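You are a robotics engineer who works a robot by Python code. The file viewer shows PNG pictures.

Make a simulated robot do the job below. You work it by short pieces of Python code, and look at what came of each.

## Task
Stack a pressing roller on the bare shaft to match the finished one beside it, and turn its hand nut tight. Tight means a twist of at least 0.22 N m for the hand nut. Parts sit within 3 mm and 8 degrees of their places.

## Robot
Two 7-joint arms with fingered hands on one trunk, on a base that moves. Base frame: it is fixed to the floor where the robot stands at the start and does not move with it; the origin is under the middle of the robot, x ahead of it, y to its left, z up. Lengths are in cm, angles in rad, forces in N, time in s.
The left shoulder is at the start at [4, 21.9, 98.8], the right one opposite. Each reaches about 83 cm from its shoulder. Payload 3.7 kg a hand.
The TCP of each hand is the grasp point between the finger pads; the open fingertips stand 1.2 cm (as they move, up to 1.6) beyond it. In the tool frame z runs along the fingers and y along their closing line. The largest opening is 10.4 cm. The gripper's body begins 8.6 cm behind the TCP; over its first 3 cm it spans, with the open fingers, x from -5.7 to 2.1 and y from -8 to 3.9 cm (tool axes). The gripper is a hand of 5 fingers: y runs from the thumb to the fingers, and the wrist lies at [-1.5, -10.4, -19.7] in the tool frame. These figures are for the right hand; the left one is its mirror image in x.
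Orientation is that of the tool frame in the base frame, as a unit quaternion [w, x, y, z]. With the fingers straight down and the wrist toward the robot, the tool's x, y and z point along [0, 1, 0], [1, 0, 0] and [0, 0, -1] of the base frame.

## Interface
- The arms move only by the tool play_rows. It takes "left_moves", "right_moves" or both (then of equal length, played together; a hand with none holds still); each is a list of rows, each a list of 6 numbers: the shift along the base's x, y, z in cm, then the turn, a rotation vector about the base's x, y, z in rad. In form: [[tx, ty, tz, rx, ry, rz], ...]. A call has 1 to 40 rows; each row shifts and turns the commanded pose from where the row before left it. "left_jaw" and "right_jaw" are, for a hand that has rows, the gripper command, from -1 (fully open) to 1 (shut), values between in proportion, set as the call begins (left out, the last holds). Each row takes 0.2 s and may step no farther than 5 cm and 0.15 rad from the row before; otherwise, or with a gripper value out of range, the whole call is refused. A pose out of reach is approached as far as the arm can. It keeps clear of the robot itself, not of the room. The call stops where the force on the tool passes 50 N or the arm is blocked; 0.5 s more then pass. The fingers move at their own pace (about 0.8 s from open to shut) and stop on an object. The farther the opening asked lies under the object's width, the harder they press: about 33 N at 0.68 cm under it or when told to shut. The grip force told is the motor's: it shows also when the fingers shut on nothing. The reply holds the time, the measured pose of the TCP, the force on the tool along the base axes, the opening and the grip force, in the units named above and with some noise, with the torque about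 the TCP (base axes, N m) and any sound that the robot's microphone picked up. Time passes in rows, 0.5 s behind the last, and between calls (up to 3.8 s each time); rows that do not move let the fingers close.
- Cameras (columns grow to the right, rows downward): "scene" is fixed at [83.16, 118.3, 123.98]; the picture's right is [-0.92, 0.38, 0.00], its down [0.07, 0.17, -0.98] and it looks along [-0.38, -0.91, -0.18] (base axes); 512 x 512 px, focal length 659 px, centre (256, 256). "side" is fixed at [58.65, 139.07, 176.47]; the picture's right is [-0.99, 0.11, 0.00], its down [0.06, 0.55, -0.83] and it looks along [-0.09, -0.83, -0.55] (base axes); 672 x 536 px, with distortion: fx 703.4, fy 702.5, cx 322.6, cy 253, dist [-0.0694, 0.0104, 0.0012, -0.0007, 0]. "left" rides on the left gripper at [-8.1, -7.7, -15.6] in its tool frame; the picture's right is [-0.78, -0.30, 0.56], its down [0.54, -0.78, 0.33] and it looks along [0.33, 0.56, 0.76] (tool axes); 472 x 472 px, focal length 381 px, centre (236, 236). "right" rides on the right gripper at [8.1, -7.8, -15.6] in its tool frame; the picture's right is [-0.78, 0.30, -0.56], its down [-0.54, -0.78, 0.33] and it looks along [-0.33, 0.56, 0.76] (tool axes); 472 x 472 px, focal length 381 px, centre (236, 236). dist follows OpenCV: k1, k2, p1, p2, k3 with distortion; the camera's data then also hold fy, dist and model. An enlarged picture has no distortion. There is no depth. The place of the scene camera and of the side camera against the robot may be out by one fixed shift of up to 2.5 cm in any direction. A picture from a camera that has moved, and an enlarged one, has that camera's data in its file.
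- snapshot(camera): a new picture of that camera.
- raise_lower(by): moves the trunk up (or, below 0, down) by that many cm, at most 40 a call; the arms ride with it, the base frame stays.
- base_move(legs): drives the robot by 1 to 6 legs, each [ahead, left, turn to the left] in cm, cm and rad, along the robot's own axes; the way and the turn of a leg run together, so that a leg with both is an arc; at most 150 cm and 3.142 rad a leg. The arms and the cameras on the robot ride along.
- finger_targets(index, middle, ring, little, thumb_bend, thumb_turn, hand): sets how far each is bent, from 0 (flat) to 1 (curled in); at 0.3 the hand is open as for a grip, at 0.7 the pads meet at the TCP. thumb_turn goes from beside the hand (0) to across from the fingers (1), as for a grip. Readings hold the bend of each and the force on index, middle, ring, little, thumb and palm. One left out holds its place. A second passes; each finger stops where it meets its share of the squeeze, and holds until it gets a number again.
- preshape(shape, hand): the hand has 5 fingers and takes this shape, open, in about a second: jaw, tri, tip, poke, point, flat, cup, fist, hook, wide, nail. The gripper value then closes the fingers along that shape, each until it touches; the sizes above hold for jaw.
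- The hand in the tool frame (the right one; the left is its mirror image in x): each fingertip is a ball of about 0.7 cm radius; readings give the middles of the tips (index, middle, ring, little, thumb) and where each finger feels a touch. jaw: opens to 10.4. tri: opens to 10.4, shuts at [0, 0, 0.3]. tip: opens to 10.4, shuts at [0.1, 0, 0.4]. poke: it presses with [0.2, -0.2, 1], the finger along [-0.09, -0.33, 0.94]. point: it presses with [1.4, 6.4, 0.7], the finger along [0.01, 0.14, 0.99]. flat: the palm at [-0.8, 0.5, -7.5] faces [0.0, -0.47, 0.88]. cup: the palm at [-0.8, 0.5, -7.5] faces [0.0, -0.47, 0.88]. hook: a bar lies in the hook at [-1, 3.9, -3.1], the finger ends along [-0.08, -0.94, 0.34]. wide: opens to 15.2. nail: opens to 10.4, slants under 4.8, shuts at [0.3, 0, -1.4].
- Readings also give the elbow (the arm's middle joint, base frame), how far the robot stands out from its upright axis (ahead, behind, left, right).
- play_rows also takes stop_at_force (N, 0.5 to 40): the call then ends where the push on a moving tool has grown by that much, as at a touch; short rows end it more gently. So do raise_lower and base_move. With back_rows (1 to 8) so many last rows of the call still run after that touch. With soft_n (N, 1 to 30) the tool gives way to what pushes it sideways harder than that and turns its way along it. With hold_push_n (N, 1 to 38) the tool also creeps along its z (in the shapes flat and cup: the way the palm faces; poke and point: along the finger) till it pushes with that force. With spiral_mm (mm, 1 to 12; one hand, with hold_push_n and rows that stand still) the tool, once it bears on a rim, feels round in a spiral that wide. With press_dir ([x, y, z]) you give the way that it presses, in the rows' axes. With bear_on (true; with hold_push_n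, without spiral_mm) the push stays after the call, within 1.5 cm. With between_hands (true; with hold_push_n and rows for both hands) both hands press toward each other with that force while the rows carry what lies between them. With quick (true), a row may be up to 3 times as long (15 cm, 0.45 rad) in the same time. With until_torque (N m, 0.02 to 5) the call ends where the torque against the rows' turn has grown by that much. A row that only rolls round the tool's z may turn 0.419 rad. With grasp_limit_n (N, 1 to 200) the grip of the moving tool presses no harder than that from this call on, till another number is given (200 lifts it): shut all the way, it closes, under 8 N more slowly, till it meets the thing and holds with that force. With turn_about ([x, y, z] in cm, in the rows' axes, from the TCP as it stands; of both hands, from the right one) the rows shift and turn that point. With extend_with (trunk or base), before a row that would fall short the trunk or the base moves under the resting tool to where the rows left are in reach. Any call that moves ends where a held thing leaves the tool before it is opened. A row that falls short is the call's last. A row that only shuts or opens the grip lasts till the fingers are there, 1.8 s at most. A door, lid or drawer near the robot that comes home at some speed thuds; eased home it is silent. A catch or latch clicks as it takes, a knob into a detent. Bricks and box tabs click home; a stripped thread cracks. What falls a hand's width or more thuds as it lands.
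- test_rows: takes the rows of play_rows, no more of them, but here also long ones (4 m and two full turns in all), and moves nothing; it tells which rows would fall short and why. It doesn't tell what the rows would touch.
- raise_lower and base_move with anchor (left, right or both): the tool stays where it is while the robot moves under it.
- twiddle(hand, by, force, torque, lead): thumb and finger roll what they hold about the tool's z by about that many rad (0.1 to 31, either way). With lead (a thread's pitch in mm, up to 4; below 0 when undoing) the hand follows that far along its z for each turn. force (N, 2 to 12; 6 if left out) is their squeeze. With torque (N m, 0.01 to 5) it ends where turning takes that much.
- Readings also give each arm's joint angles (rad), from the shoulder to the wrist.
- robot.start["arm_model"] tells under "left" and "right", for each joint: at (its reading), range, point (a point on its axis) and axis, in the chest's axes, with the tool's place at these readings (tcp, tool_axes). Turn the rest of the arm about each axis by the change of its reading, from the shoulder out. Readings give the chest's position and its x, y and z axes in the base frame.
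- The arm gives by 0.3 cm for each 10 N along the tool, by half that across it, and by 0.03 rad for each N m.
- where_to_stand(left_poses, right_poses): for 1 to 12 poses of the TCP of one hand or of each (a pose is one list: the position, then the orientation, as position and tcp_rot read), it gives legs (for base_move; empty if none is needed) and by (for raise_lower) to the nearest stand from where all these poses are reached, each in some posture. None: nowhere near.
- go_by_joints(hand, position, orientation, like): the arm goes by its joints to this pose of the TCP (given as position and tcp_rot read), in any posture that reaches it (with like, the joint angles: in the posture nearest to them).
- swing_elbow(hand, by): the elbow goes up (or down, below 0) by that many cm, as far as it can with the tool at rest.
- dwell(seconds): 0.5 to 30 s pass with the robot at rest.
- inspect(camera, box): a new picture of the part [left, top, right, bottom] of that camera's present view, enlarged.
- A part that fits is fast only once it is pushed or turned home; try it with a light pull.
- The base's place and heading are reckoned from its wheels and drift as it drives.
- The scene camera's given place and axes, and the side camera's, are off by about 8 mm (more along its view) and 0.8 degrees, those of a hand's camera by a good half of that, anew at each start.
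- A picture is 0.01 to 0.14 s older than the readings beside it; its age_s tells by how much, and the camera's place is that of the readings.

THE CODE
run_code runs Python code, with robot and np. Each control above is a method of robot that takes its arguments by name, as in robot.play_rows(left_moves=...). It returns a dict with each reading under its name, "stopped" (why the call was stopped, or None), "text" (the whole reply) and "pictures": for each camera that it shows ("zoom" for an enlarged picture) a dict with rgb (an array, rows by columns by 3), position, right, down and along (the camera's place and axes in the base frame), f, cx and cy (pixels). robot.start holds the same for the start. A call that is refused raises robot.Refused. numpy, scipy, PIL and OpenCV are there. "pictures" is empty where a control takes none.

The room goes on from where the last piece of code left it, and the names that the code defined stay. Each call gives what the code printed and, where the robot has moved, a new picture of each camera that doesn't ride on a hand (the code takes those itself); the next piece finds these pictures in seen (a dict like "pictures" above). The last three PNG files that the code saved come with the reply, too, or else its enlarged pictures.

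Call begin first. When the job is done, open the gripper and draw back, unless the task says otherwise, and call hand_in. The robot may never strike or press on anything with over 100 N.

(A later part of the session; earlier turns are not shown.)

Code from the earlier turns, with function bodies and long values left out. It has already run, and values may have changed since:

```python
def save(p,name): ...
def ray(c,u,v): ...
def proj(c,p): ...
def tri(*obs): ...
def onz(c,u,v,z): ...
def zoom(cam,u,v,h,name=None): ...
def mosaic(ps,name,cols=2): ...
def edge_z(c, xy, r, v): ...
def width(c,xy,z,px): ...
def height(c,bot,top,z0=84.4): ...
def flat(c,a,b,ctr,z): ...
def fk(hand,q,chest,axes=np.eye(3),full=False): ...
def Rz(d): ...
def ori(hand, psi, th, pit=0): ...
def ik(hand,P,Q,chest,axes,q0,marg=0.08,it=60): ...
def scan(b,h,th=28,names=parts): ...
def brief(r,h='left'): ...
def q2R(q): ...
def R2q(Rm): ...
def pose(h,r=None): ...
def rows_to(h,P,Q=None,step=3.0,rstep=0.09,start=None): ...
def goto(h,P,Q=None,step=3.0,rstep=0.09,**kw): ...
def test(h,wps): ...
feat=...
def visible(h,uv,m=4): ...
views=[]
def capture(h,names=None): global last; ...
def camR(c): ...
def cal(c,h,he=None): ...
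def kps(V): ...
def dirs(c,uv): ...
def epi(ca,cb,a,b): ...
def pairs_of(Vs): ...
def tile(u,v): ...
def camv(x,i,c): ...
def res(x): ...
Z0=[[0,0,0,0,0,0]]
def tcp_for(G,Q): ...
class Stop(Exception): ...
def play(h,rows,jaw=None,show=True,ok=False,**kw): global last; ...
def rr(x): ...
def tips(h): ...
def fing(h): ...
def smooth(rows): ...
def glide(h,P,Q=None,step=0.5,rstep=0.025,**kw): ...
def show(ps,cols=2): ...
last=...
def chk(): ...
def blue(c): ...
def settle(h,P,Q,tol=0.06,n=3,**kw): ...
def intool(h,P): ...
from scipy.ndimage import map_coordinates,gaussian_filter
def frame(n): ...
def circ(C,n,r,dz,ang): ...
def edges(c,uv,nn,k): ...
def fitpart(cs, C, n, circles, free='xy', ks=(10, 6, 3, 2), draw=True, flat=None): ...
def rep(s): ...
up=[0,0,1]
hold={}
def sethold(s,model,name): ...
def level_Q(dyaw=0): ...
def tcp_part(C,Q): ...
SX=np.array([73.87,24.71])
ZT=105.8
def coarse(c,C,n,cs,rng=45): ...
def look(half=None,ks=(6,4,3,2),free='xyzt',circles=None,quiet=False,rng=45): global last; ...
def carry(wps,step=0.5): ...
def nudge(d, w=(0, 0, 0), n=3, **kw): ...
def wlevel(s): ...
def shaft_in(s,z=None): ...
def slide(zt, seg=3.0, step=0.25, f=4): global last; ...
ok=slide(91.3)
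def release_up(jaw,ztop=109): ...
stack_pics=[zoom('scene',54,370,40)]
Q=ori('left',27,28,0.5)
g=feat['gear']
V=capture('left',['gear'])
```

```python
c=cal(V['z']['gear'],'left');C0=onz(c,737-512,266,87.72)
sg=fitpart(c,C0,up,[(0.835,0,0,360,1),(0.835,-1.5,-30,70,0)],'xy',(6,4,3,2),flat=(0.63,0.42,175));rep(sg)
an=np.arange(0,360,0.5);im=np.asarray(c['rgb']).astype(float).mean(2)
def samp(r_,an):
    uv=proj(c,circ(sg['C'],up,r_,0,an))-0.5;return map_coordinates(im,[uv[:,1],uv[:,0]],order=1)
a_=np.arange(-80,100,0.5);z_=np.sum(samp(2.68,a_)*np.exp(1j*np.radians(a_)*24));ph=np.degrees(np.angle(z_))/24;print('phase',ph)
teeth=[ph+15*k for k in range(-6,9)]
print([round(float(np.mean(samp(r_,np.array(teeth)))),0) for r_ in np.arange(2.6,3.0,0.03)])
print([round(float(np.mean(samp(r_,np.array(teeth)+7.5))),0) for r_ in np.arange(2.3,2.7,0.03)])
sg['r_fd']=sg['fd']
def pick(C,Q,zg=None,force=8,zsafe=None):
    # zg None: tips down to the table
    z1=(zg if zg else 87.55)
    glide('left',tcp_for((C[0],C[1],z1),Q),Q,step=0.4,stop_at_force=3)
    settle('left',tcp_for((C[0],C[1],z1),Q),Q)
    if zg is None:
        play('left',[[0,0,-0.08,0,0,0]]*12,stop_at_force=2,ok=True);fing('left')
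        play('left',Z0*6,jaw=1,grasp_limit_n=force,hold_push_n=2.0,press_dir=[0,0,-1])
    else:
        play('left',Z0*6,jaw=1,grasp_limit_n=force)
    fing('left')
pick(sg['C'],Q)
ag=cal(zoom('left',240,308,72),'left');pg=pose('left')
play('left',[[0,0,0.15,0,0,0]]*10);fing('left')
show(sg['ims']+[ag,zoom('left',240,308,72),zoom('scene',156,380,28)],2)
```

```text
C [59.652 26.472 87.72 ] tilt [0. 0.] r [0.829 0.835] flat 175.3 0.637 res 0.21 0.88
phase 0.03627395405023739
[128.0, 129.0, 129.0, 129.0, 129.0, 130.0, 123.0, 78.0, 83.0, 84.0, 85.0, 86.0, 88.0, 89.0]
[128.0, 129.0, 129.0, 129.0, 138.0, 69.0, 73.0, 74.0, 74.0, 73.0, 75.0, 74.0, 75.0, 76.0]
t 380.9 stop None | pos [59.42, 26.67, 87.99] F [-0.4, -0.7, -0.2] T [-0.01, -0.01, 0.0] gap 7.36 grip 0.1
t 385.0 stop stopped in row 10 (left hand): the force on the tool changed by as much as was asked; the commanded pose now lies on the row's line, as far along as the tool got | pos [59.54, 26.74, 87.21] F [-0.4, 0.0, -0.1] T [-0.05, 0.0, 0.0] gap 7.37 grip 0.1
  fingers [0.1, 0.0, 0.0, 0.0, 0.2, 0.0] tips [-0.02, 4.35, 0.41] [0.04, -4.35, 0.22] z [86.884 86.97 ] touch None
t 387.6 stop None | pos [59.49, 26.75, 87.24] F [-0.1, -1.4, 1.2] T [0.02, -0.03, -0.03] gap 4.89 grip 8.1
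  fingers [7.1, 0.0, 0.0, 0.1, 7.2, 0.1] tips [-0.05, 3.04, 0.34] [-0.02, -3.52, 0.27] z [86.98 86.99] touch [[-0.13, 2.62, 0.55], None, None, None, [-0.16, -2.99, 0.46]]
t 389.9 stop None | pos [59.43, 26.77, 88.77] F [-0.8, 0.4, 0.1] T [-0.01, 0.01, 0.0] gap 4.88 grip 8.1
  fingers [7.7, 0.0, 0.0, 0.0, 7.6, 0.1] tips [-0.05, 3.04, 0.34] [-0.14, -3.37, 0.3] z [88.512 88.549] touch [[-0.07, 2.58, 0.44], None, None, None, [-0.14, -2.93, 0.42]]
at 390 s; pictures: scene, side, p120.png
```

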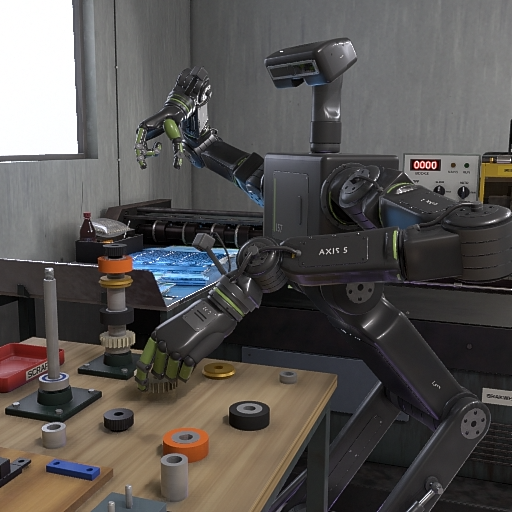

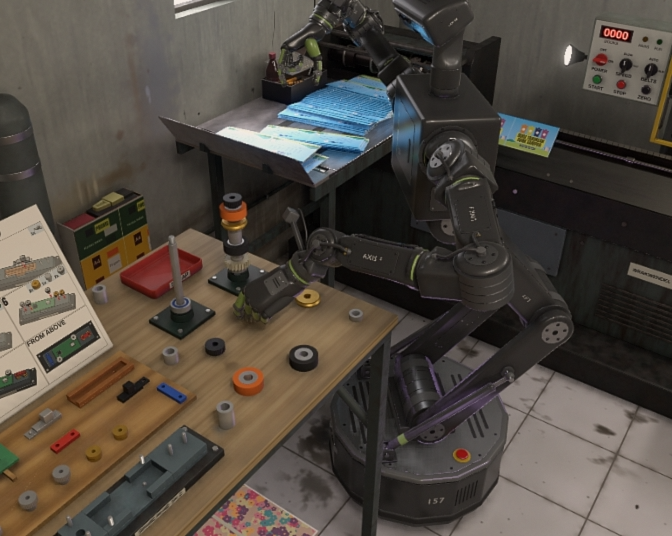

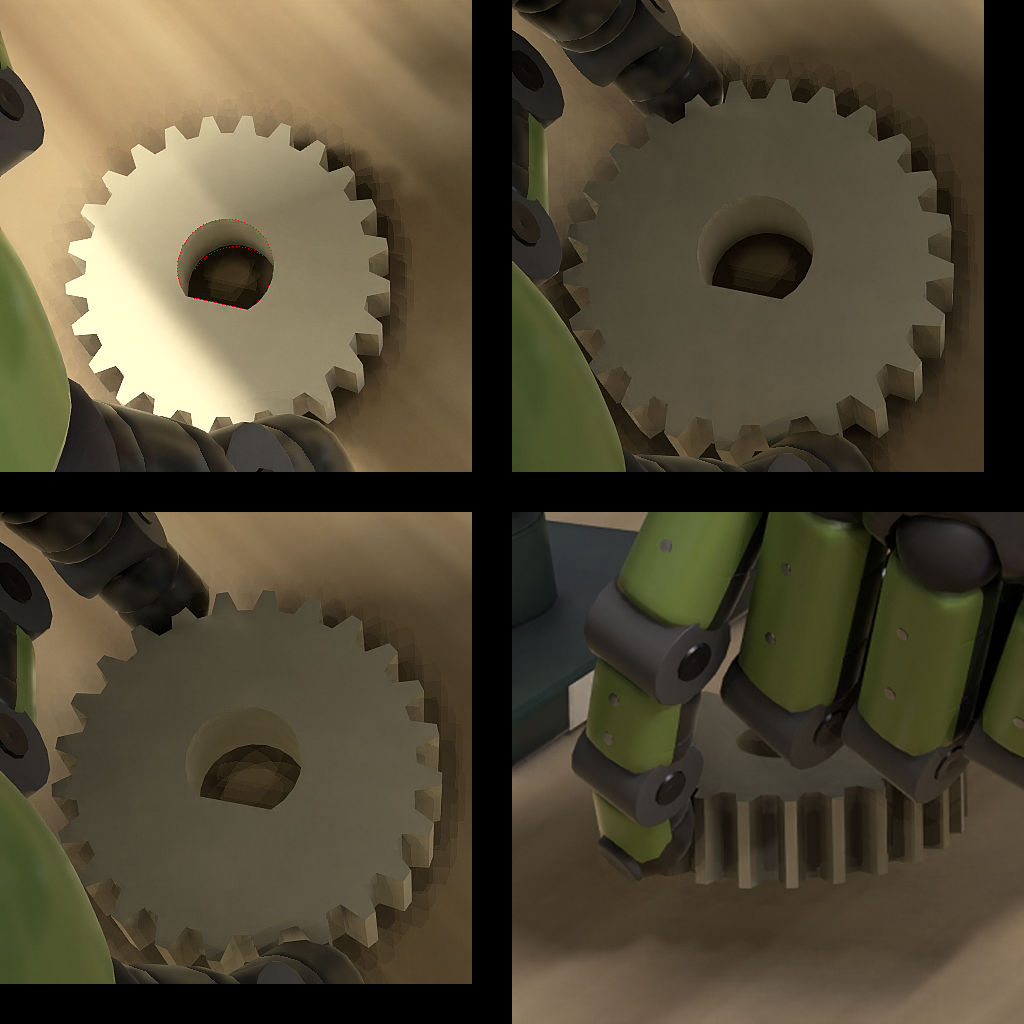

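```python
FA=138.5
def yawof(Rm):return np.degrees(np.arctan2(Rm[1,1],Rm[0,1]))
y0=yawof(pg[1]);ta=[(0.04-y0+15*k)%360 for k in range(24)];ta=[a for a in ta if not 140<a<205]
M_gear={'half':70,'fl':1,'c':[(0.831,0,0,360),(0.831,-1.5,-45,40)]+[(2.79,0,a+d,a+d+.5) for a in ta for d in(-1,1)]+[(2.435,0,a+7.5+d,a+8+d) for a in ta for d in(-1,1)]}
def inithold(C,fa,model,name,ps):
    p,Rm=ps;hold.clear();hold.update(C=(np.asarray(C)-p)@Rm,n=np.array([0,0,1.])@Rm,model=model,name=name)
    if fa is not None:hold['f']=np.array([np.cos(np.radians(fa)),np.sin(np.radians(fa)),0])@Rm;hold['fd']=0.635
inithold(sg['C'],sg['fa'],M_gear,'gear',pg)
s=look()
def Q_insert():
    Q=level_Q(0);d=Q@hold['f'];return Rz((FA-np.degrees(np.arctan2(d[1],d[0]))+180)%360-180)@Q
if s['good']:
    Q1=Q_insert();print('yaw',yawof(Q1))
    Qm=level_Q(-15)
    s=carry([((61,28,97),Qm),((66,28,108.8),Q1),((*SX,108.8),Q1)])
show(s['ims']+[zoom('scene',50,255,30)],3)
```

```text
C [59.531 26.224 89.077] tilt [-1.463 -0.363] r [0.831 0.831 2.79  2.79  2.79  2.79  2.79  2.79  2.79  2.79  2.79  2.79  2.79  2.79  2.79  2.79  2.79  2.79  2.79  2.79  2.79  2.79  2.79  2.79  2.79  2.79
 2.79  2.79  2.79  2.79  2.79  2.79  2.79  2.79  2.79  2.79  2.79  2.79  2.79  2.79  2.79  2.79  2.435 2.435 2.435 2.435 2.435 2.435 2.435 2.435 2.435 2.435
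 2.435 2.435 2.435 2.435 2.435 2.435 2.435 2.435 2.435 2.435 2.435 2.435 2.435 2.435 2.435 2.435 2.435 2.435 2.435 2.435 2.435 2.435 2.435 2.435 2.435 2.435
 2.435 2.435 2.435 2.435] flat 176.2 0.628 res 0.26 0.93
    moved in hand [-0.107 -0.176  0.227] True
yaw -10.297237491481376
t 395.0 stop None | pos [60.98, 28.39, 96.61] F [-0.1, 0.5, -0.4] T [0.02, 0.0, 0.02] gap 4.88 grip 8.2
C [60.922 27.968 97.163] tilt [ 0.19  -0.382] r [0.831 0.831 2.79  2.79  2.79  2.79  2.79  2.79  2.79  2.79  2.79  2.79  2.79  2.79  2.79  2.79  2.79  2.79  2.79  2.79  2.79  2.79  2.79  2.79  2.79  2.79
 2.79  2.79  2.79  2.79  2.79  2.79  2.79  2.79  2.79  2.79  2.79  2.79  2.79  2.79  2.79  2.79  2.435 2.435 2.435 2.435 2.435 2.435 2.435 2.435 2.435 2.435
 2.435 2.435 2.435 2.435 2.435 2.435 2.435 2.435 2.435 2.435 2.435 2.435 2.435 2.435 2.435 2.435 2.435 2.435 2.435 2.435 2.435 2.435 2.435 2.435 2.435 2.435
 2.435 2.435 2.435 2.435] flat 161.2 0.631 res 0.28 0.91
    moved in hand [ 0.024  0.009 -0.266] True
t 402.6 stop None | pos [66.39, 28.45, 108.45] F [1.0, 0.2, -0.7] T [0.0, 0.03, 0.0] gap 4.88 grip 7.8
C [ 65.893  27.969 108.688] tilt [ 0.394 -0.331] r [0.831 0.831 2.79  2.79  2.79  2.79  2.79  2.79  2.79  2.79  2.79  2.79  2.79  2.79  2.79  2.79  2.79  2.79  2.79  2.79  2.79  2.79  2.79  2.79  2.79  2.79
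 2.79  2.79  2.79  2.79  2.79  2.79  2.79  2.79  2.79  2.79  2.79  2.79  2.79  2.79  2.79  2.79  2.435 2.435 2.435 2.435 2.435 2.435 2.435 2.435 2.435 2.435
 2.435 2.435 2.435 2.435 2.435 2.435 2.435 2.435 2.435 2.435 2.435 2.435 2.435 2.435 2.435 2.435 2.435 2.435 2.435 2.435 2.435 2.435 2.435 2.435 2.435 2.435
 2.435 2.435 2.435 2.435] flat 137.8 0.629 res 0.27 0.93
    moved in hand [-0.022 -0.267  0.366] True
t 407.7 stop None | pos [74.12, 25.07, 108.67] F [0.2, 0.3, 0.5] T [-0.01, 0.0, -0.01] gap 4.88 grip 7.7
C [ 73.851  24.752 108.958] tilt [-0.123 -0.915] r [0.831 0.831 2.79  2.79  2.79  2.79  2.79  2.79  2.79  2.79  2.79  2.79  2.79  2.79  2.79  2.79  2.79  2.79  2.79  2.79  2.79  2.79  2.79  2.79  2.79  2.79
 2.79  2.79  2.79  2.79  2.79  2.79  2.79  2.79  2.79  2.79  2.79  2.79  2.79  2.79  2.79  2.79  2.435 2.435 2.435 2.435 2.435 2.435 2.435 2.435 2.435 2.435
 2.435 2.435 2.435 2.435 2.435 2.435 2.435 2.435 2.435 2.435 2.435 2.435 2.435 2.435 2.435 2.435 2.435 2.435 2.435 2.435 2.435 2.435 2.435 2.435 2.435 2.435
 2.435 2.435 2.435 2.435] flat 138.2 0.632 res 0.26 0.91
    moved in hand [ 0.074  0.219 -0.298] True
at 408 s; pictures: scene, side, p121.png
```

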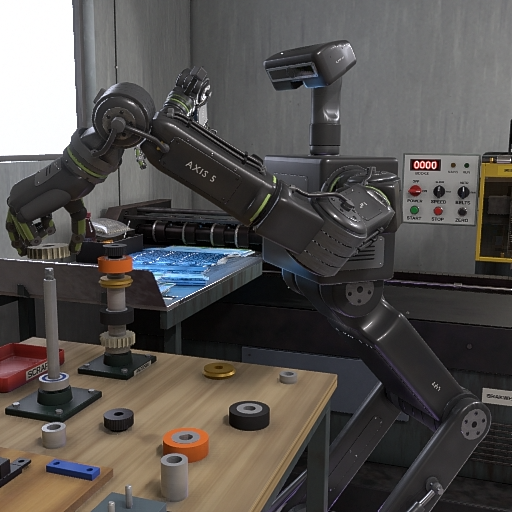

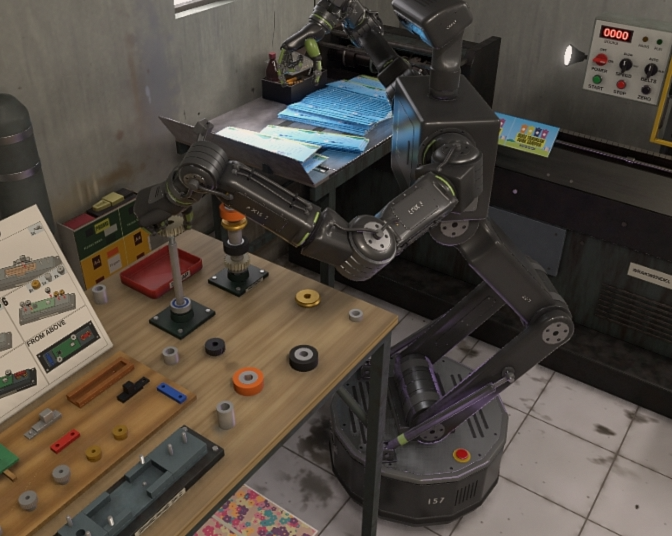

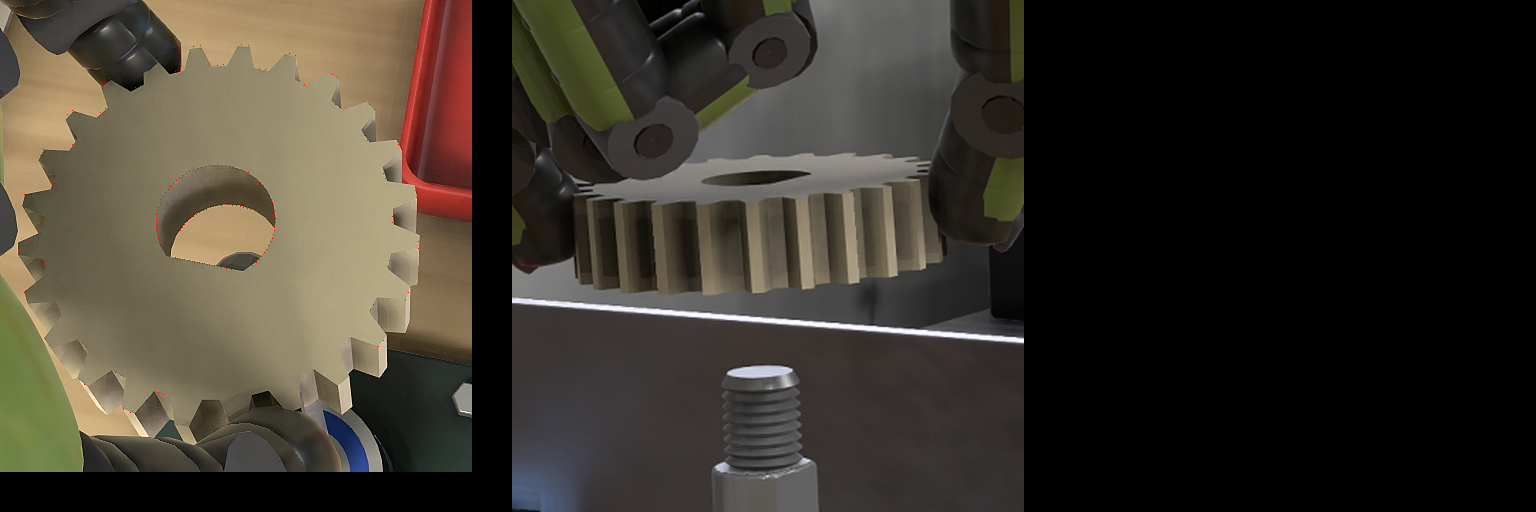

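```python
def rep(s):print('C',s['C'],'tilt',s['tilt'],'r',np.array(s['r'][:4]),'flat',round(s['fa'],1),round(s['fd'],3),'res',round(s['res'],2),round(s['inl'],2))
SX=np.array([73.87,24.65]);fdir=np.array([np.cos(np.radians(FA)),np.sin(np.radians(FA))]);ZS=104.28
def enter(s,H,bias=0.0):
    w=wlevel(s)
    if 'fl' in hold['model']:w=w+[0,0,np.radians((FA-s['fa']+180)%360-180)]
    nudge([*(SX+bias*fdir-s['C'][:2]),ZT+0.35+H-s['C'][2]],w,n=6,stop_at_force=2)
    s=look();s1=look(quiet=True);Cm=(s['C']+s1['C'])/2
    nudge([*(SX+bias*fdir-Cm[:2]),0],n=2)
    d=Cm[2]-(ZS+0.4+H);n=int(d/0.1)
    play('left',[[0,0,-d/n,0,0,0]]*n,stop_at_force=2,ok=True)
    st=last['stopped'];s=look();s['stopped']=st;return s
s=enter(s,1.5,0.08)
t=shaft_in(s)
show(t['ims']+[zoom('left',*proj(cal(robot.snapshot(camera='left')['pictures']['left'],'left'),s['C']),30),zoom('scene',50,270,22)],3)
```

```text
t 409.9 stop None | pos [74.08, 25.09, 107.31] F [-0.3, -0.7, -0.3] T [0.02, 0.03, -0.02] gap 4.88 grip 8.4
C [ 73.756  24.619 107.522] tilt [0.044 0.287] r [0.831 0.831 2.79  2.79 ] flat 138.9 0.63 res 0.26 0.92
    moved in hand [ 0.021 -0.044  0.312] True
t 411.5 stop None | pos [74.18, 25.13, 107.2] F [0.7, -0.4, -0.9] T [-0.01, -0.01, -0.02] gap 4.88 grip 8.0
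t 414.6 stop None | pos [74.08, 25.14, 105.99] F [-0.3, 0.1, -0.1] T [0.01, -0.02, 0.01] gap 4.88 grip 7.9
C [ 73.772  24.796 106.356] tilt [ 0.918 -0.313] r [0.831 0.831 2.79  2.79 ] flat 138.1 0.634 res 0.24 1.0
    moved in hand [ 0.002 -0.001 -0.187] True
shaft [ 73.872  24.674 105.8  ] res 0.48 offset [ 0.1   -0.122]
at 415 s; pictures: scene, side, p122.png
```

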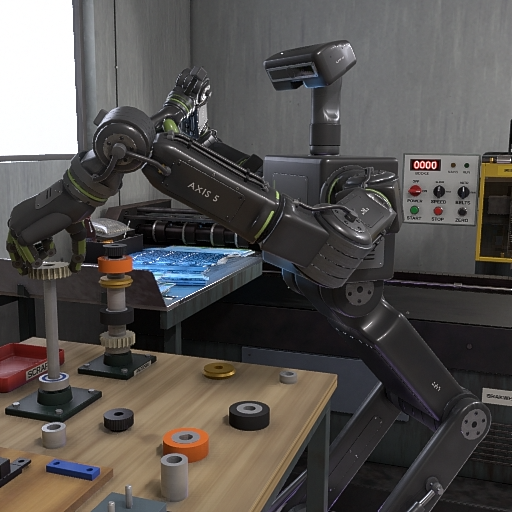

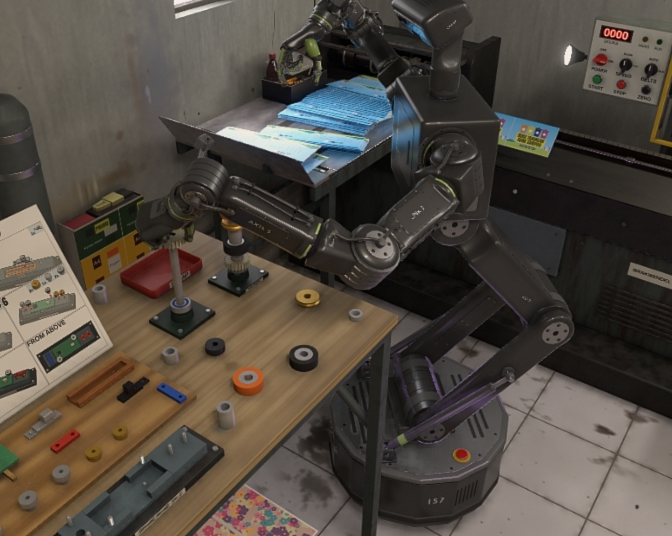

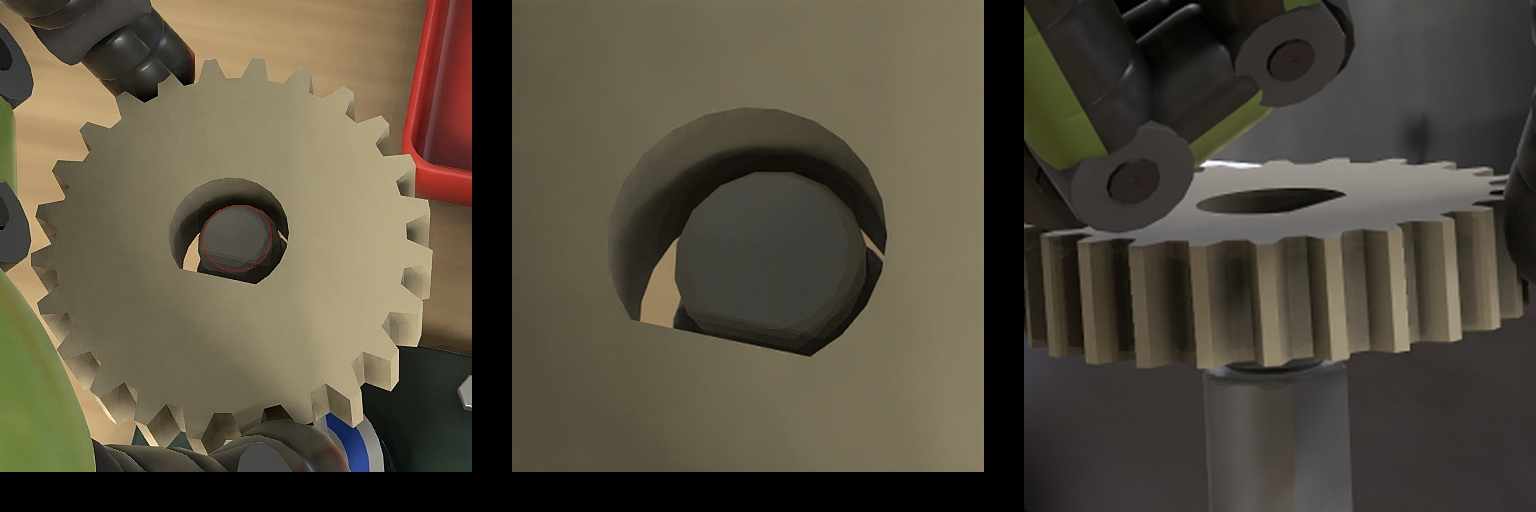

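```python
def notop(m):return [c_ for c_ in m['c'] if c_[1]==0]
def centre_and_pass(H,t,depth=1.3):
    for k in range(2):
        nudge([*t['off'],0],n=2,show=False)
        s=look(circles=notop(hold['model']),free='xyz');t=shaft_in(s)
        if np.linalg.norm(t['off'])<0.045:break
    play('left',[[0,0,-0.06,0,0,0]]*int(depth/0.06),stop_at_force=2,ok=True);fing('left')
    return s,t,last['stopped']
s,t,st=centre_and_pass(1.5,t)
s2=look(circles=notop(M_gear),free='xyz')
show(t['ims']+s2['ims']+[zoom('scene',50,275,22)],3)
```

```text
C [ 73.846  24.825 106.305] tilt [ 0.918 -0.313] r [0.831 2.79  2.79  2.79 ] flat 138.2 0.637 res 0.24 1.0
    moved in hand [ 0.107 -0.144 -0.111] True
shaft [ 73.835  24.786 105.8  ] res 0.42 offset [-0.011 -0.039]
t 420.7 stop None | pos [74.26, 25.14, 104.68] F [0.4, 0.1, -0.1] T [0.0, 0.01, -0.01] gap 4.88 grip 7.6
  fingers [7.2, 0.1, 0.1, 0.0, 7.1, 0.1] tips [0.03, 2.98, 0.39] [0.06, -3.39, 0.3] z [104.268 104.449] touch [[-0.06, 2.63, 0.47], None, None, None, [-0.17, -2.91, 0.43]]
C [ 73.911  24.762 105.06 ] tilt [ 0.918 -0.313] r [0.831 2.79  2.79  2.79 ] flat 138.3 0.632 res 0.23 0.95
    moved in hand [-0.127  0.106  0.117] True
at 421 s; pictures: scene, side, p123.png
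```

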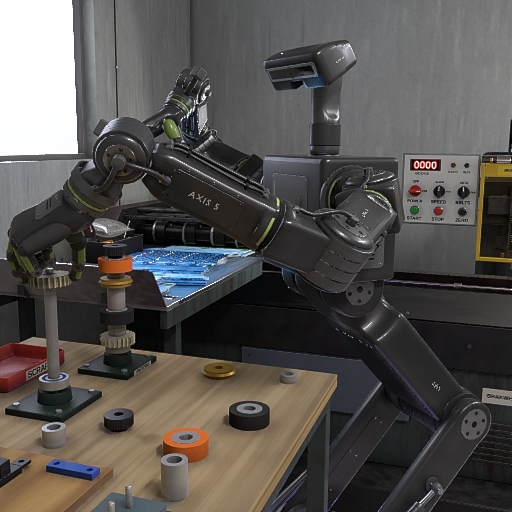

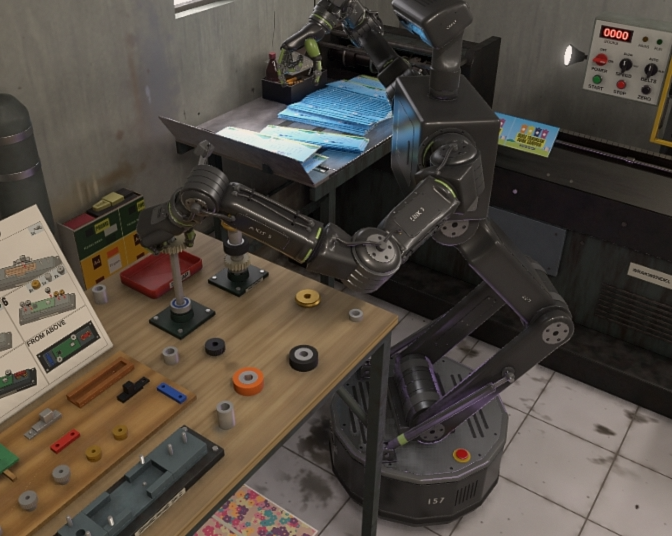

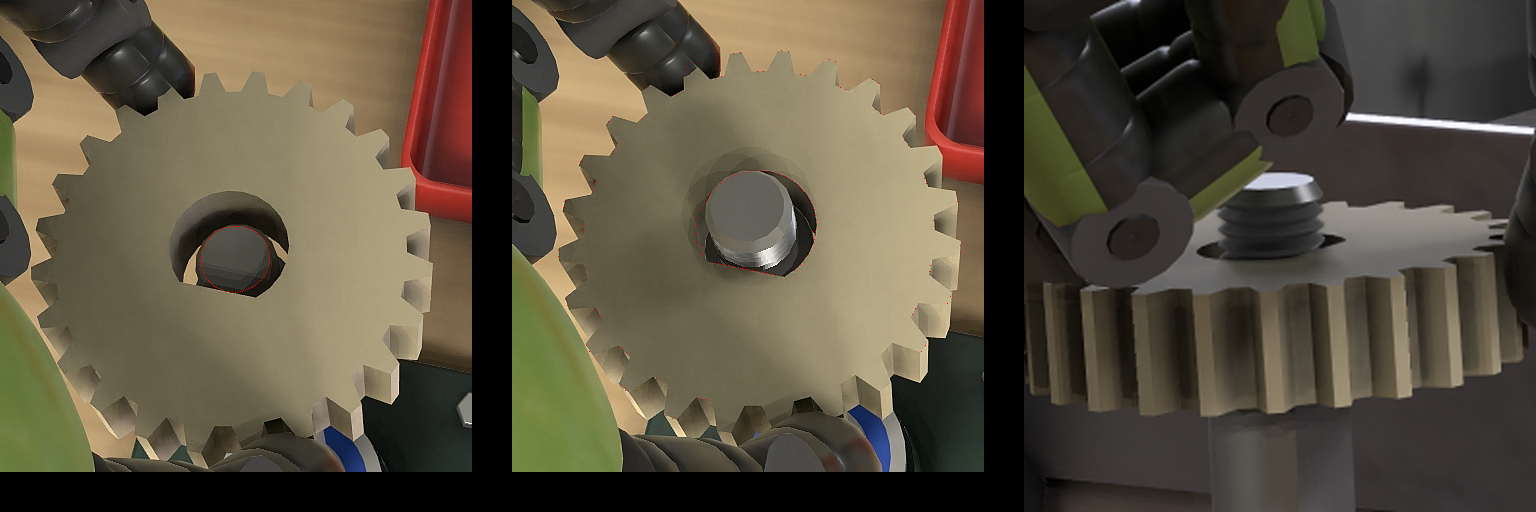

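```python
def seat(ztop):
    p,Rm=pose('left');o=(Rm@hold['C'])[2]
    ok=slide(ztop-o+0.7)
    if ok:
        play('left',[[0,0,-0.08,0,0,0]]*20,stop_at_force=3,ok=True);fing('left')
    z=(pose('left')[0]+pose('left')[1]@hold['C'])[2];print('part top z',round(z,2),'expected',ztop)
    return ok and bool(last['stopped']) and abs(z-ztop)<0.45
ok=seat(91.97);print(ok)
if ok:release_up(-0.4)
show([robot.snapshot(camera='left')['pictures']['left'],zoom('scene',54,370,40),zoom('side',181,295,30)],3)
```

```text
t 424.8 stop None | pos [74.28, 25.06, 101.61] F [-0.3, -0.5, -0.2] T [-0.04, 0.0, 0.01] gap 4.89 grip 8.0
   elbow [39.3, 41.15, 107.35] [7.3, 0.0, 0.1, 0.1, 7.0, 0.0]
t 428.3 stop None | pos [74.25, 25.01, 98.76] F [0.5, 1.1, -0.6] T [-0.01, -0.02, 0.02] gap 4.86 grip 8.4
   elbow [38.63, 41.53, 106.18] [7.8, 0.1, 0.1, 0.0, 7.6, 0.0]
t 432.0 stop None | pos [74.2, 25.01, 95.56] F [0.4, 0.3, -1.2] T [0.0, 0.02, -0.02] gap 4.86 grip 8.1
   elbow [37.96, 41.67, 104.91] [7.6, 0.1, 0.0, 0.0, 7.1, 0.0]
t 435.5 stop None | pos [74.32, 25.08, 92.67] F [1.4, 0.5, 0.3] T [0.0, -0.05, 0.0] gap 4.86 grip 8.4
   elbow [37.14, 41.54, 103.66] [7.8, 0.0, 0.0, 0.0, 7.0, 0.1]
t 437.4 stop None | pos [74.33, 25.23, 92.3] F [0.5, 1.6, 0.3] T [-0.03, 0.01, -0.02] gap 4.86 grip 8.2
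   elbow [37.57, 41.73, 103.64] [6.9, 0.0, 0.0, 0.0, 7.0, 0.0]
t 441.2 stop stopped in row 14 (left hand): the force on the tool changed by as much as was asked; the commanded pose now lies on the row's line, as far along as the tool got | pos [74.2, 25.1, 91.51] F [-0.4, 0.7, 2.2] T [-0.01, -0.07, -0.03] gap 4.85 grip 7.7
  fingers [7.8, 0.0, 0.1, 0.0, 7.5, 0.0] tips [0.03, 2.98, 0.39] [0.01, -3.41, 0.27] z [91.104 91.323] touch [[-0.1, 2.6, 0.43], None, None, None, [-0.21, -2.86, 0.41]]
part top z 91.89 expected 91.97
True
t 442.9 stop None | pos [74.18, 25.08, 91.46] F [0.2, 0.3, -0.6] T [0.0, -0.01, -0.02] gap 7.25 grip 0.0
  fingers [0.0, 0.0, 0.1, 0.0, 0.0, 0.1] tips [-0.01, 4.27, 0.38] [-0.04, -4.41, 0.33] z [91.048 91.274] touch None
t 444.6 stop None | pos [74.2, 24.99, 92.96] F [0.1, 0.5, 0.4] T [0.01, -0.03, 0.0] gap 7.25 grip 0.1
t 452.3 stop None | pos [74.31, 25.04, 109.06] F [-0.6, -0.6, -0.1] T [-0.01, 0.02, 0.01] gap 7.25 grip 0.1
at 452 s; pictures: scene, side, p124.png
```

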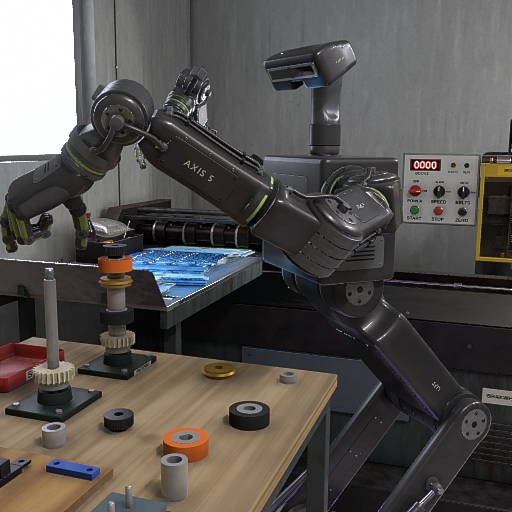

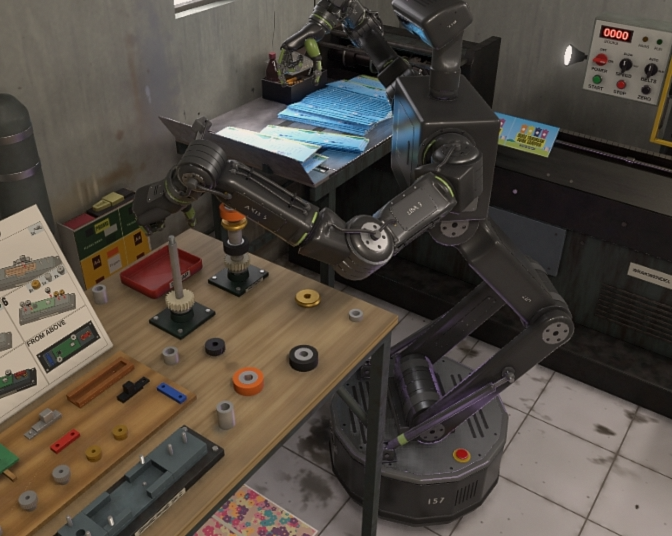

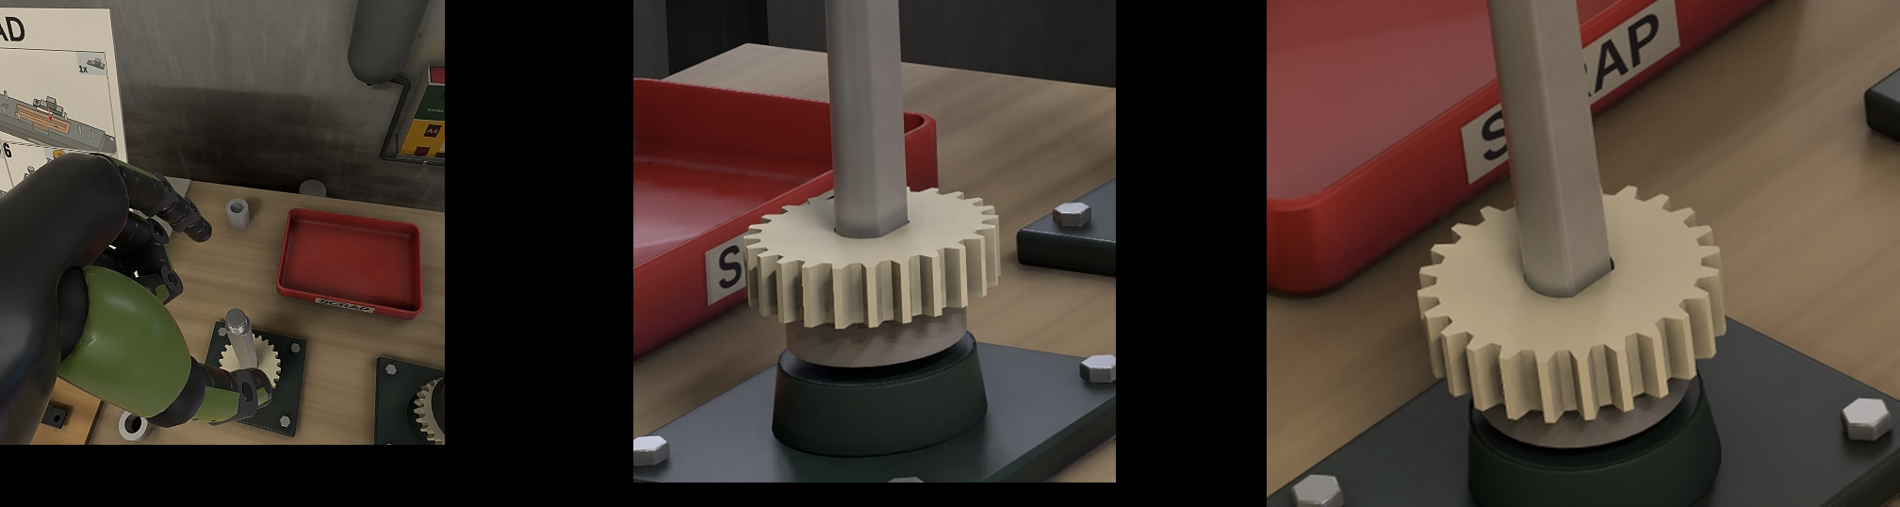

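```python
c3=cal(views[3]['full'],'left');c6=cal(views[6]['full'],'left');c5=cal(views[5]['full'],'left')
for n,a,b in [('trough near-right top',(1749-1416,194),(1254-944,731-472)),('trough far-right top',(1760-1416,182),(1254-944,708-472)),('board corner front',(1719-1416,316),(1259-944,864-472)),('board corner back',(1781-1416,176),(1277-944,689-472)),('black T top',(1693-1416,212),(1208-944,762-472)),('black T end',(1728-1416,228),(1243-944,769-472)),('blue',(1710-1416,262),(1237-944,809-472)),('easel foot',(1794-1416,162),(1282-944,670-472))]:
    print(n,*tri((c3,*a),(c6,*b)))
m=feat['med']
for ps in(0,20,35):
    Q=ori('left',ps,28,0.5);print(ps);test('left',[((m[0],m[1],108),Q),(tcp_for((m[0],m[1],87.6),Q),Q)])
```

```text
trough near-right top [81.758 39.154 89.588] [0.46, 0.46]
trough far-right top [83.809 37.372 89.131] [0.0, 0.0]
board corner front [70.361 46.854 87.154] [0.08, 0.08]
board corner back [85.187 33.947 87.074] [0.12, 0.12]
black T top [83.006 45.709 87.8  ] [0.26, 0.26]
black T end [79.39  42.646 88.099] [0.18, 0.18]
blue [76.398 45.805 87.239] [0.09, 0.09]
easel foot [86.138 32.075 87.973] [0.01, 0.01]
0
every row is in reach
left fingertips at the last pose, as now bent (base frame): [[79.7, 36.8, 87.6], [74.9, 39.9, 91.7], [74.6, 41.8, 91.7], [74.5, 43.2, 91.7], [71.0, 36.8, 87.6]]
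20
every row is in reach
left fingertips at the last pose, as now bent (base frame): [[79.4, 38.3, 87.6], [73.9, 39.6, 91.7], [72.9, 41.3, 91.7], [72.4, 42.5, 91.7], [71.2, 35.3, 87.6]]
35
every row is in reach
left fingertips at the last pose, as now bent (base frame): [[78.9, 39.3, 87.6], [73.3, 39.1, 91.7], [71.9, 40.5, 91.7], [71.0, 41.5, 91.7], [71.8, 34.3, 87.6]]
at 452 s; pictures: scene, side
```

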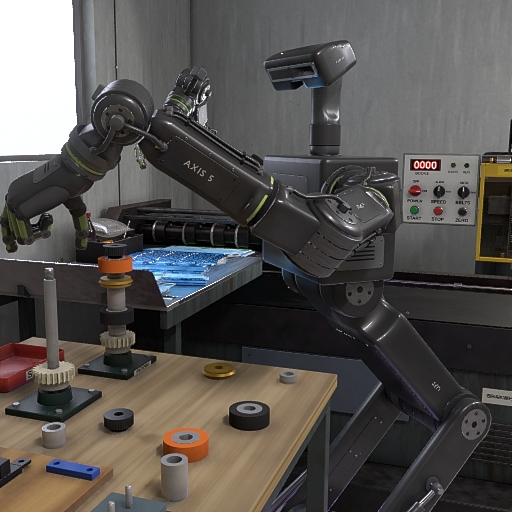

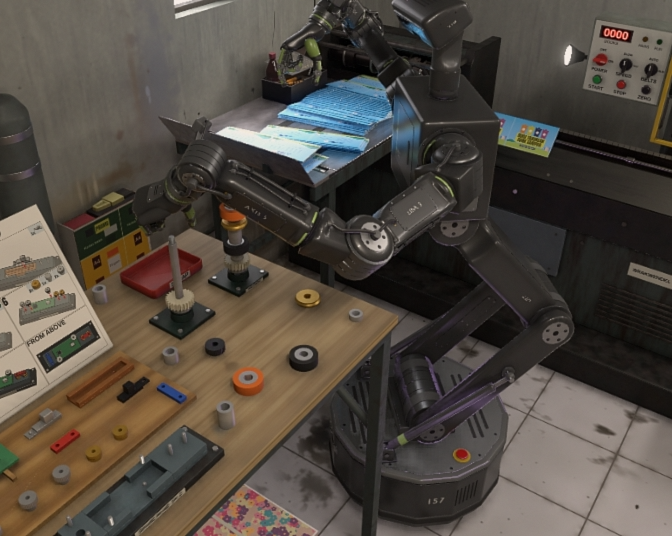

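```python
Q=ori('left',35,28,0.5)
goto('left',(75,33,111),ori('left',10,28,0.5),step=1.5,jaw=0.15)
goto('left',tcp_for((m[0],m[1],106),Q),Q,step=1.5,stop_at_force=4)
goto('left',tcp_for((m[0],m[1],92),Q),Q,step=1.0,stop_at_force=3);print(last['left_elbow'])
V=capture('left',['med'])
c=cal(zoom('left',*proj(cal(V['full'],'left'),m),45),'left')
cs=[(1.4,0,0,360,1),(0.835,0,0,360,1)]
sm=fitpart(c,coarse(c,m,up,cs),up,cs,'xy',(6,4,3,2));rep(sm)
show([V['full']]+sm['ims']+[zoom('scene',54,410,50)],3)
```

```text
t 453.9 stop None | pos [75.0, 33.13, 110.99] F [0.6, 0.3, 0.7] T [0.01, -0.02, 0.01] gap 4.43 grip 0.1
t 456.6 stop None | pos [75.25, 36.87, 106.23] F [0.0, -0.6, -0.3] T [-0.05, 0.0, -0.04] gap 4.43 grip 0.1
t 462.6 stop None | pos [75.26, 36.87, 92.45] F [0.2, -0.2, -0.1] T [0.02, -0.02, -0.01] gap 4.43 grip 0.0
[32.11, 45.62, 106.04]
C [75.17  36.722 88.477] tilt [0. 0.] r [1.394 0.833] flat 0 0 res 0.24 0.99
at 463 s; pictures: scene, side, p125.png
```

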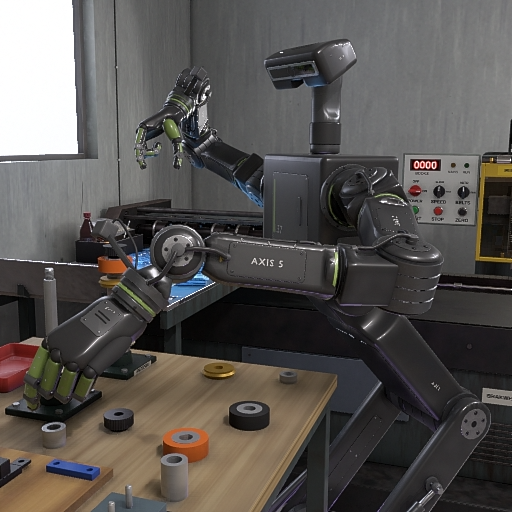

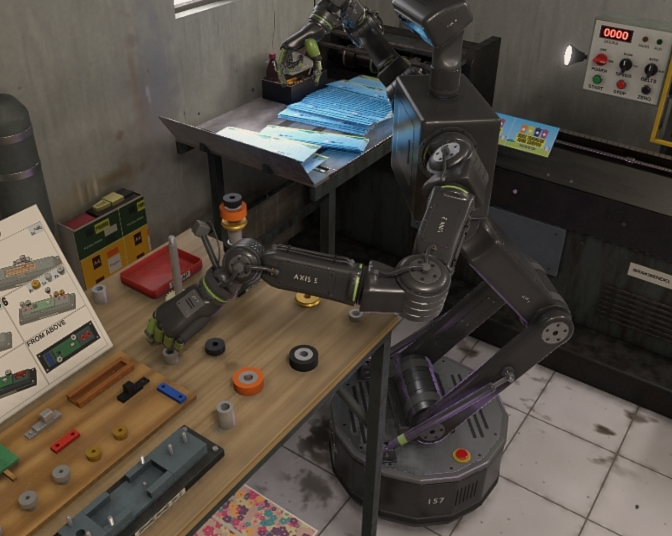

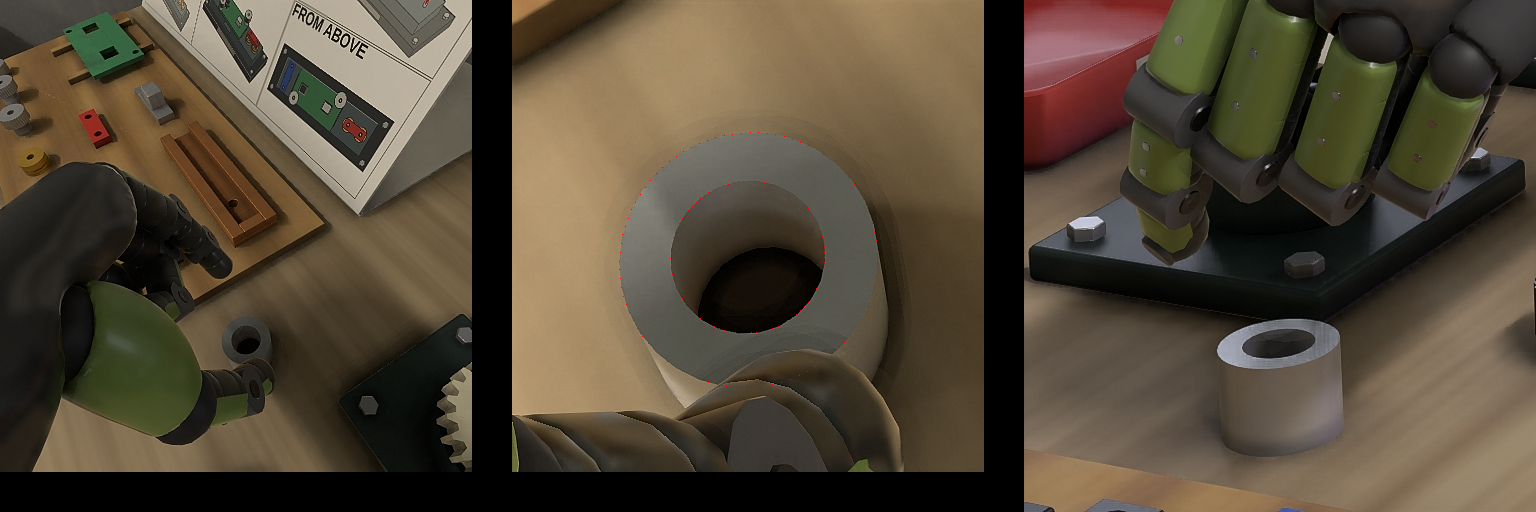

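```python
def M_sp(H):return {'half':42,'c':[(1.396,0,40,135),(1.396,0,230,330),(0.833,0,0,360),(0.833,-H,-35,35)]}
pick(sm['C'],Q,zg=87.62)
pg=pose('left');inithold(sm['C'],None,M_sp(2.2),'med',pg)
s=look(rng=60);s0=s
play('left',[[0,0,0.15,0,0,0]]*10);fing('left')
s=look()
show(s0['ims']+s['ims']+[zoom('scene',54,420,30)],3)
```

```text
t 466.8 stop None | pos [74.97, 36.97, 87.85] F [0.8, -0.4, 0.2] T [0.0, -0.03, 0.0] gap 4.43 grip 0.1
t 470.7 stop None | pos [75.17, 36.88, 88.0] F [1.0, 1.0, 1.0] T [0.01, -0.01, -0.03] gap 2.41 grip 3.5
  fingers [2.9, 0.1, 0.1, 0.0, 3.0, 0.0] tips [-0.02, 1.79, 0.31] [0.02, -2.11, 0.24] z [87.736 87.78 ] touch [[-0.07, 1.29, 0.5], None, None, None, [-0.15, -1.49, 0.28]]
C [75.023 36.426 88.445] tilt [0.564 0.942] r [1.396 1.396 0.833 0.833] flat 0 0 res 0.24 0.99
    moved in hand [-0.121 -0.292  0.102] True
t 473.4 stop None | pos [75.06, 36.95, 89.44] F [-0.3, -0.2, -0.1] T [0.01, 0.02, -0.01] gap 2.42 grip 3.2
  fingers [2.9, 0.0, 0.1, 0.1, 2.9, 0.1] tips [-0.02, 1.79, 0.31] [0.02, -2.11, 0.24] z [89.176 89.22 ] touch [[-0.06, 1.27, 0.49], None, None, None, [-0.13, -1.44, 0.28]]
C [74.926 36.514 89.836] tilt [-0.079 -1.096] r [1.396 1.396 0.833 0.833] flat 0 0 res 0.22 0.97
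    moved in hand [ 0.04  -0.012  0.012] True
at 474 s; pictures: scene, side, p126.png
```

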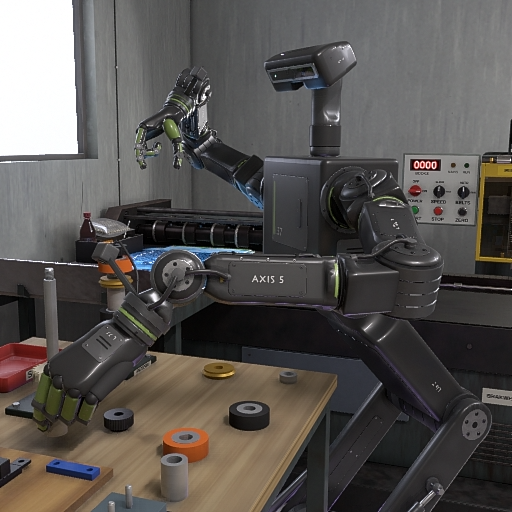

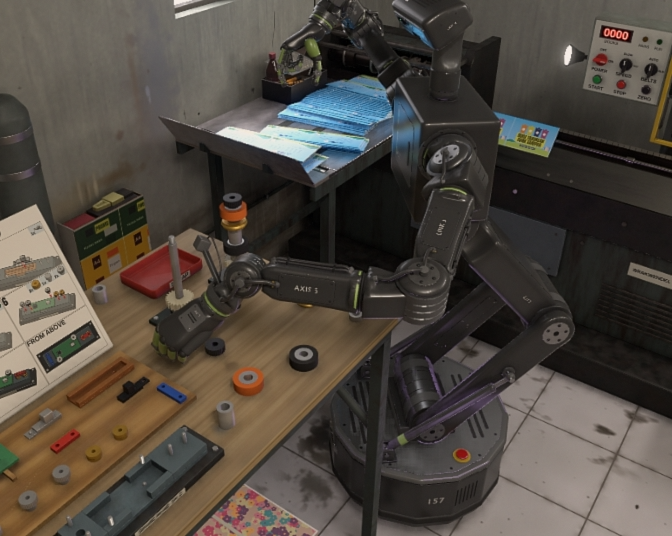

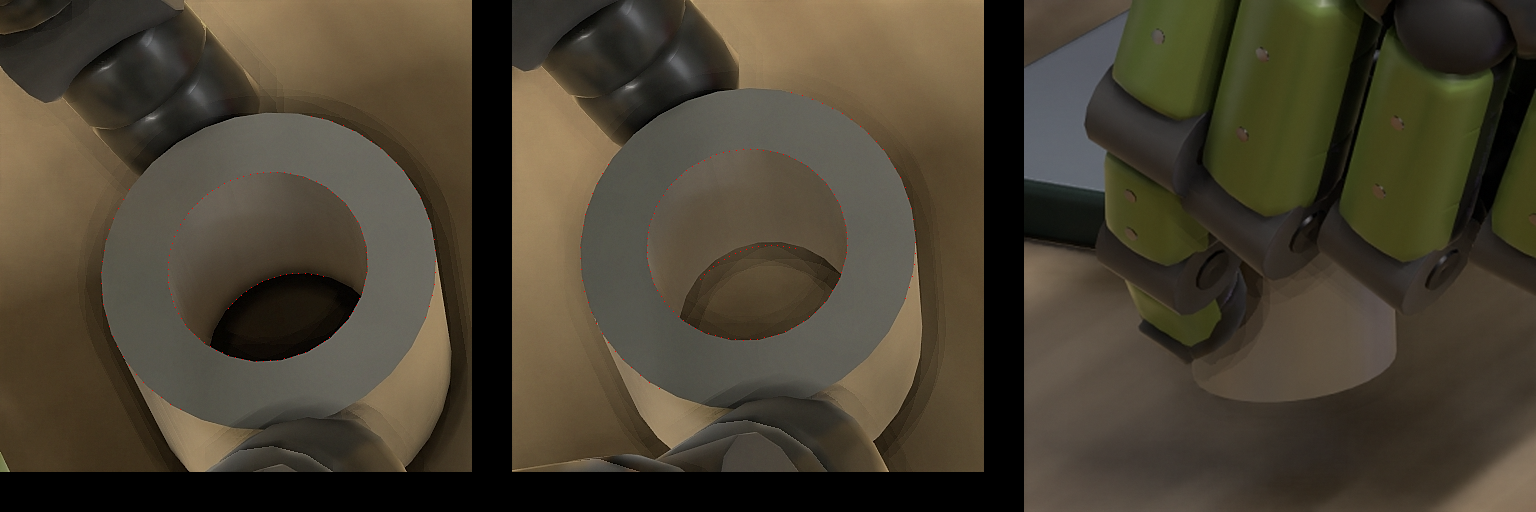

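```python
def M_sp(H):return {'half':48,'c':[(1.396,0,40,135),(1.396,0,230,330),(0.833,0,0,360)]+([(0.833,-H,-35,35)] if H<2.5 else [])+[(1.396,dz,a,a+1) for dz in np.arange(-0.15,-H+0.1,-0.08) for a in(101,259)]}
hold['model']=M_sp(2.2);s=look()
p,Rm=pose('left');Qa=level_Q(0);Qb=level_Q(-20);Q1=level_Q(-45)
s=carry([((75,36.5,95),Qa),((75,35,104),Qb),((74.5,32,109.5),Q1),((*SX,109.5),Q1)])
show(s['ims']+[zoom('scene',50,255,30)],3)
```

```text
C [74.938 36.506 89.8  ] tilt [-0.847 -1.491] r [1.396 1.396 0.833 0.833] flat 0 0 res 0.24 1.0
    moved in hand [0.01  0.017 0.012] True
t 477.7 stop None | pos [75.24, 37.0, 94.62] F [0.2, 0.1, 0.1] T [-0.03, 0.0, 0.0] gap 2.18 grip 3.4
C [75.298 36.476 94.887] tilt [0.633 0.473] r [1.396 1.396 0.833 0.833] flat 0 0 res 0.23 1.0
    moved in hand [-0.123  0.114  0.219] True
t 483.3 stop None | pos [75.06, 35.38, 103.71] F [-0.5, -0.2, 0.5] T [0.03, -0.02, 0.03] gap 2.26 grip 3.2
C [ 74.904  35.047 104.269] tilt [1.883 0.884] r [1.396 1.396 0.833 0.833] flat 0 0 res 0.25 1.0
    moved in hand [ 0.008  0.026 -0.326] True
t 488.8 stop None | pos [74.72, 32.37, 109.17] F [-0.8, 0.7, 0.5] T [0.0, 0.02, 0.0] gap 2.23 grip 3.7
C [ 74.384  32.016 109.349] tilt [ 1.794 -0.343] r [1.396 1.396 0.833 0.833] flat 0 0 res 0.25 0.99
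    moved in hand [ 0.08  -0.03   0.367] True
t 493.2 stop None | pos [74.28, 25.03, 109.12] F [-0.1, -0.1, 0.2] T [0.0, -0.01, -0.01] gap 2.24 grip 3.8
C [ 74.074  24.562 109.625] tilt [ 1.688 -0.382] r [1.396 1.396 0.833 0.833] flat 0 0 res 0.25 0.99
    moved in hand [-0.235  0.131 -0.212] True
at 494 s; pictures: scene, side, p127.png
```

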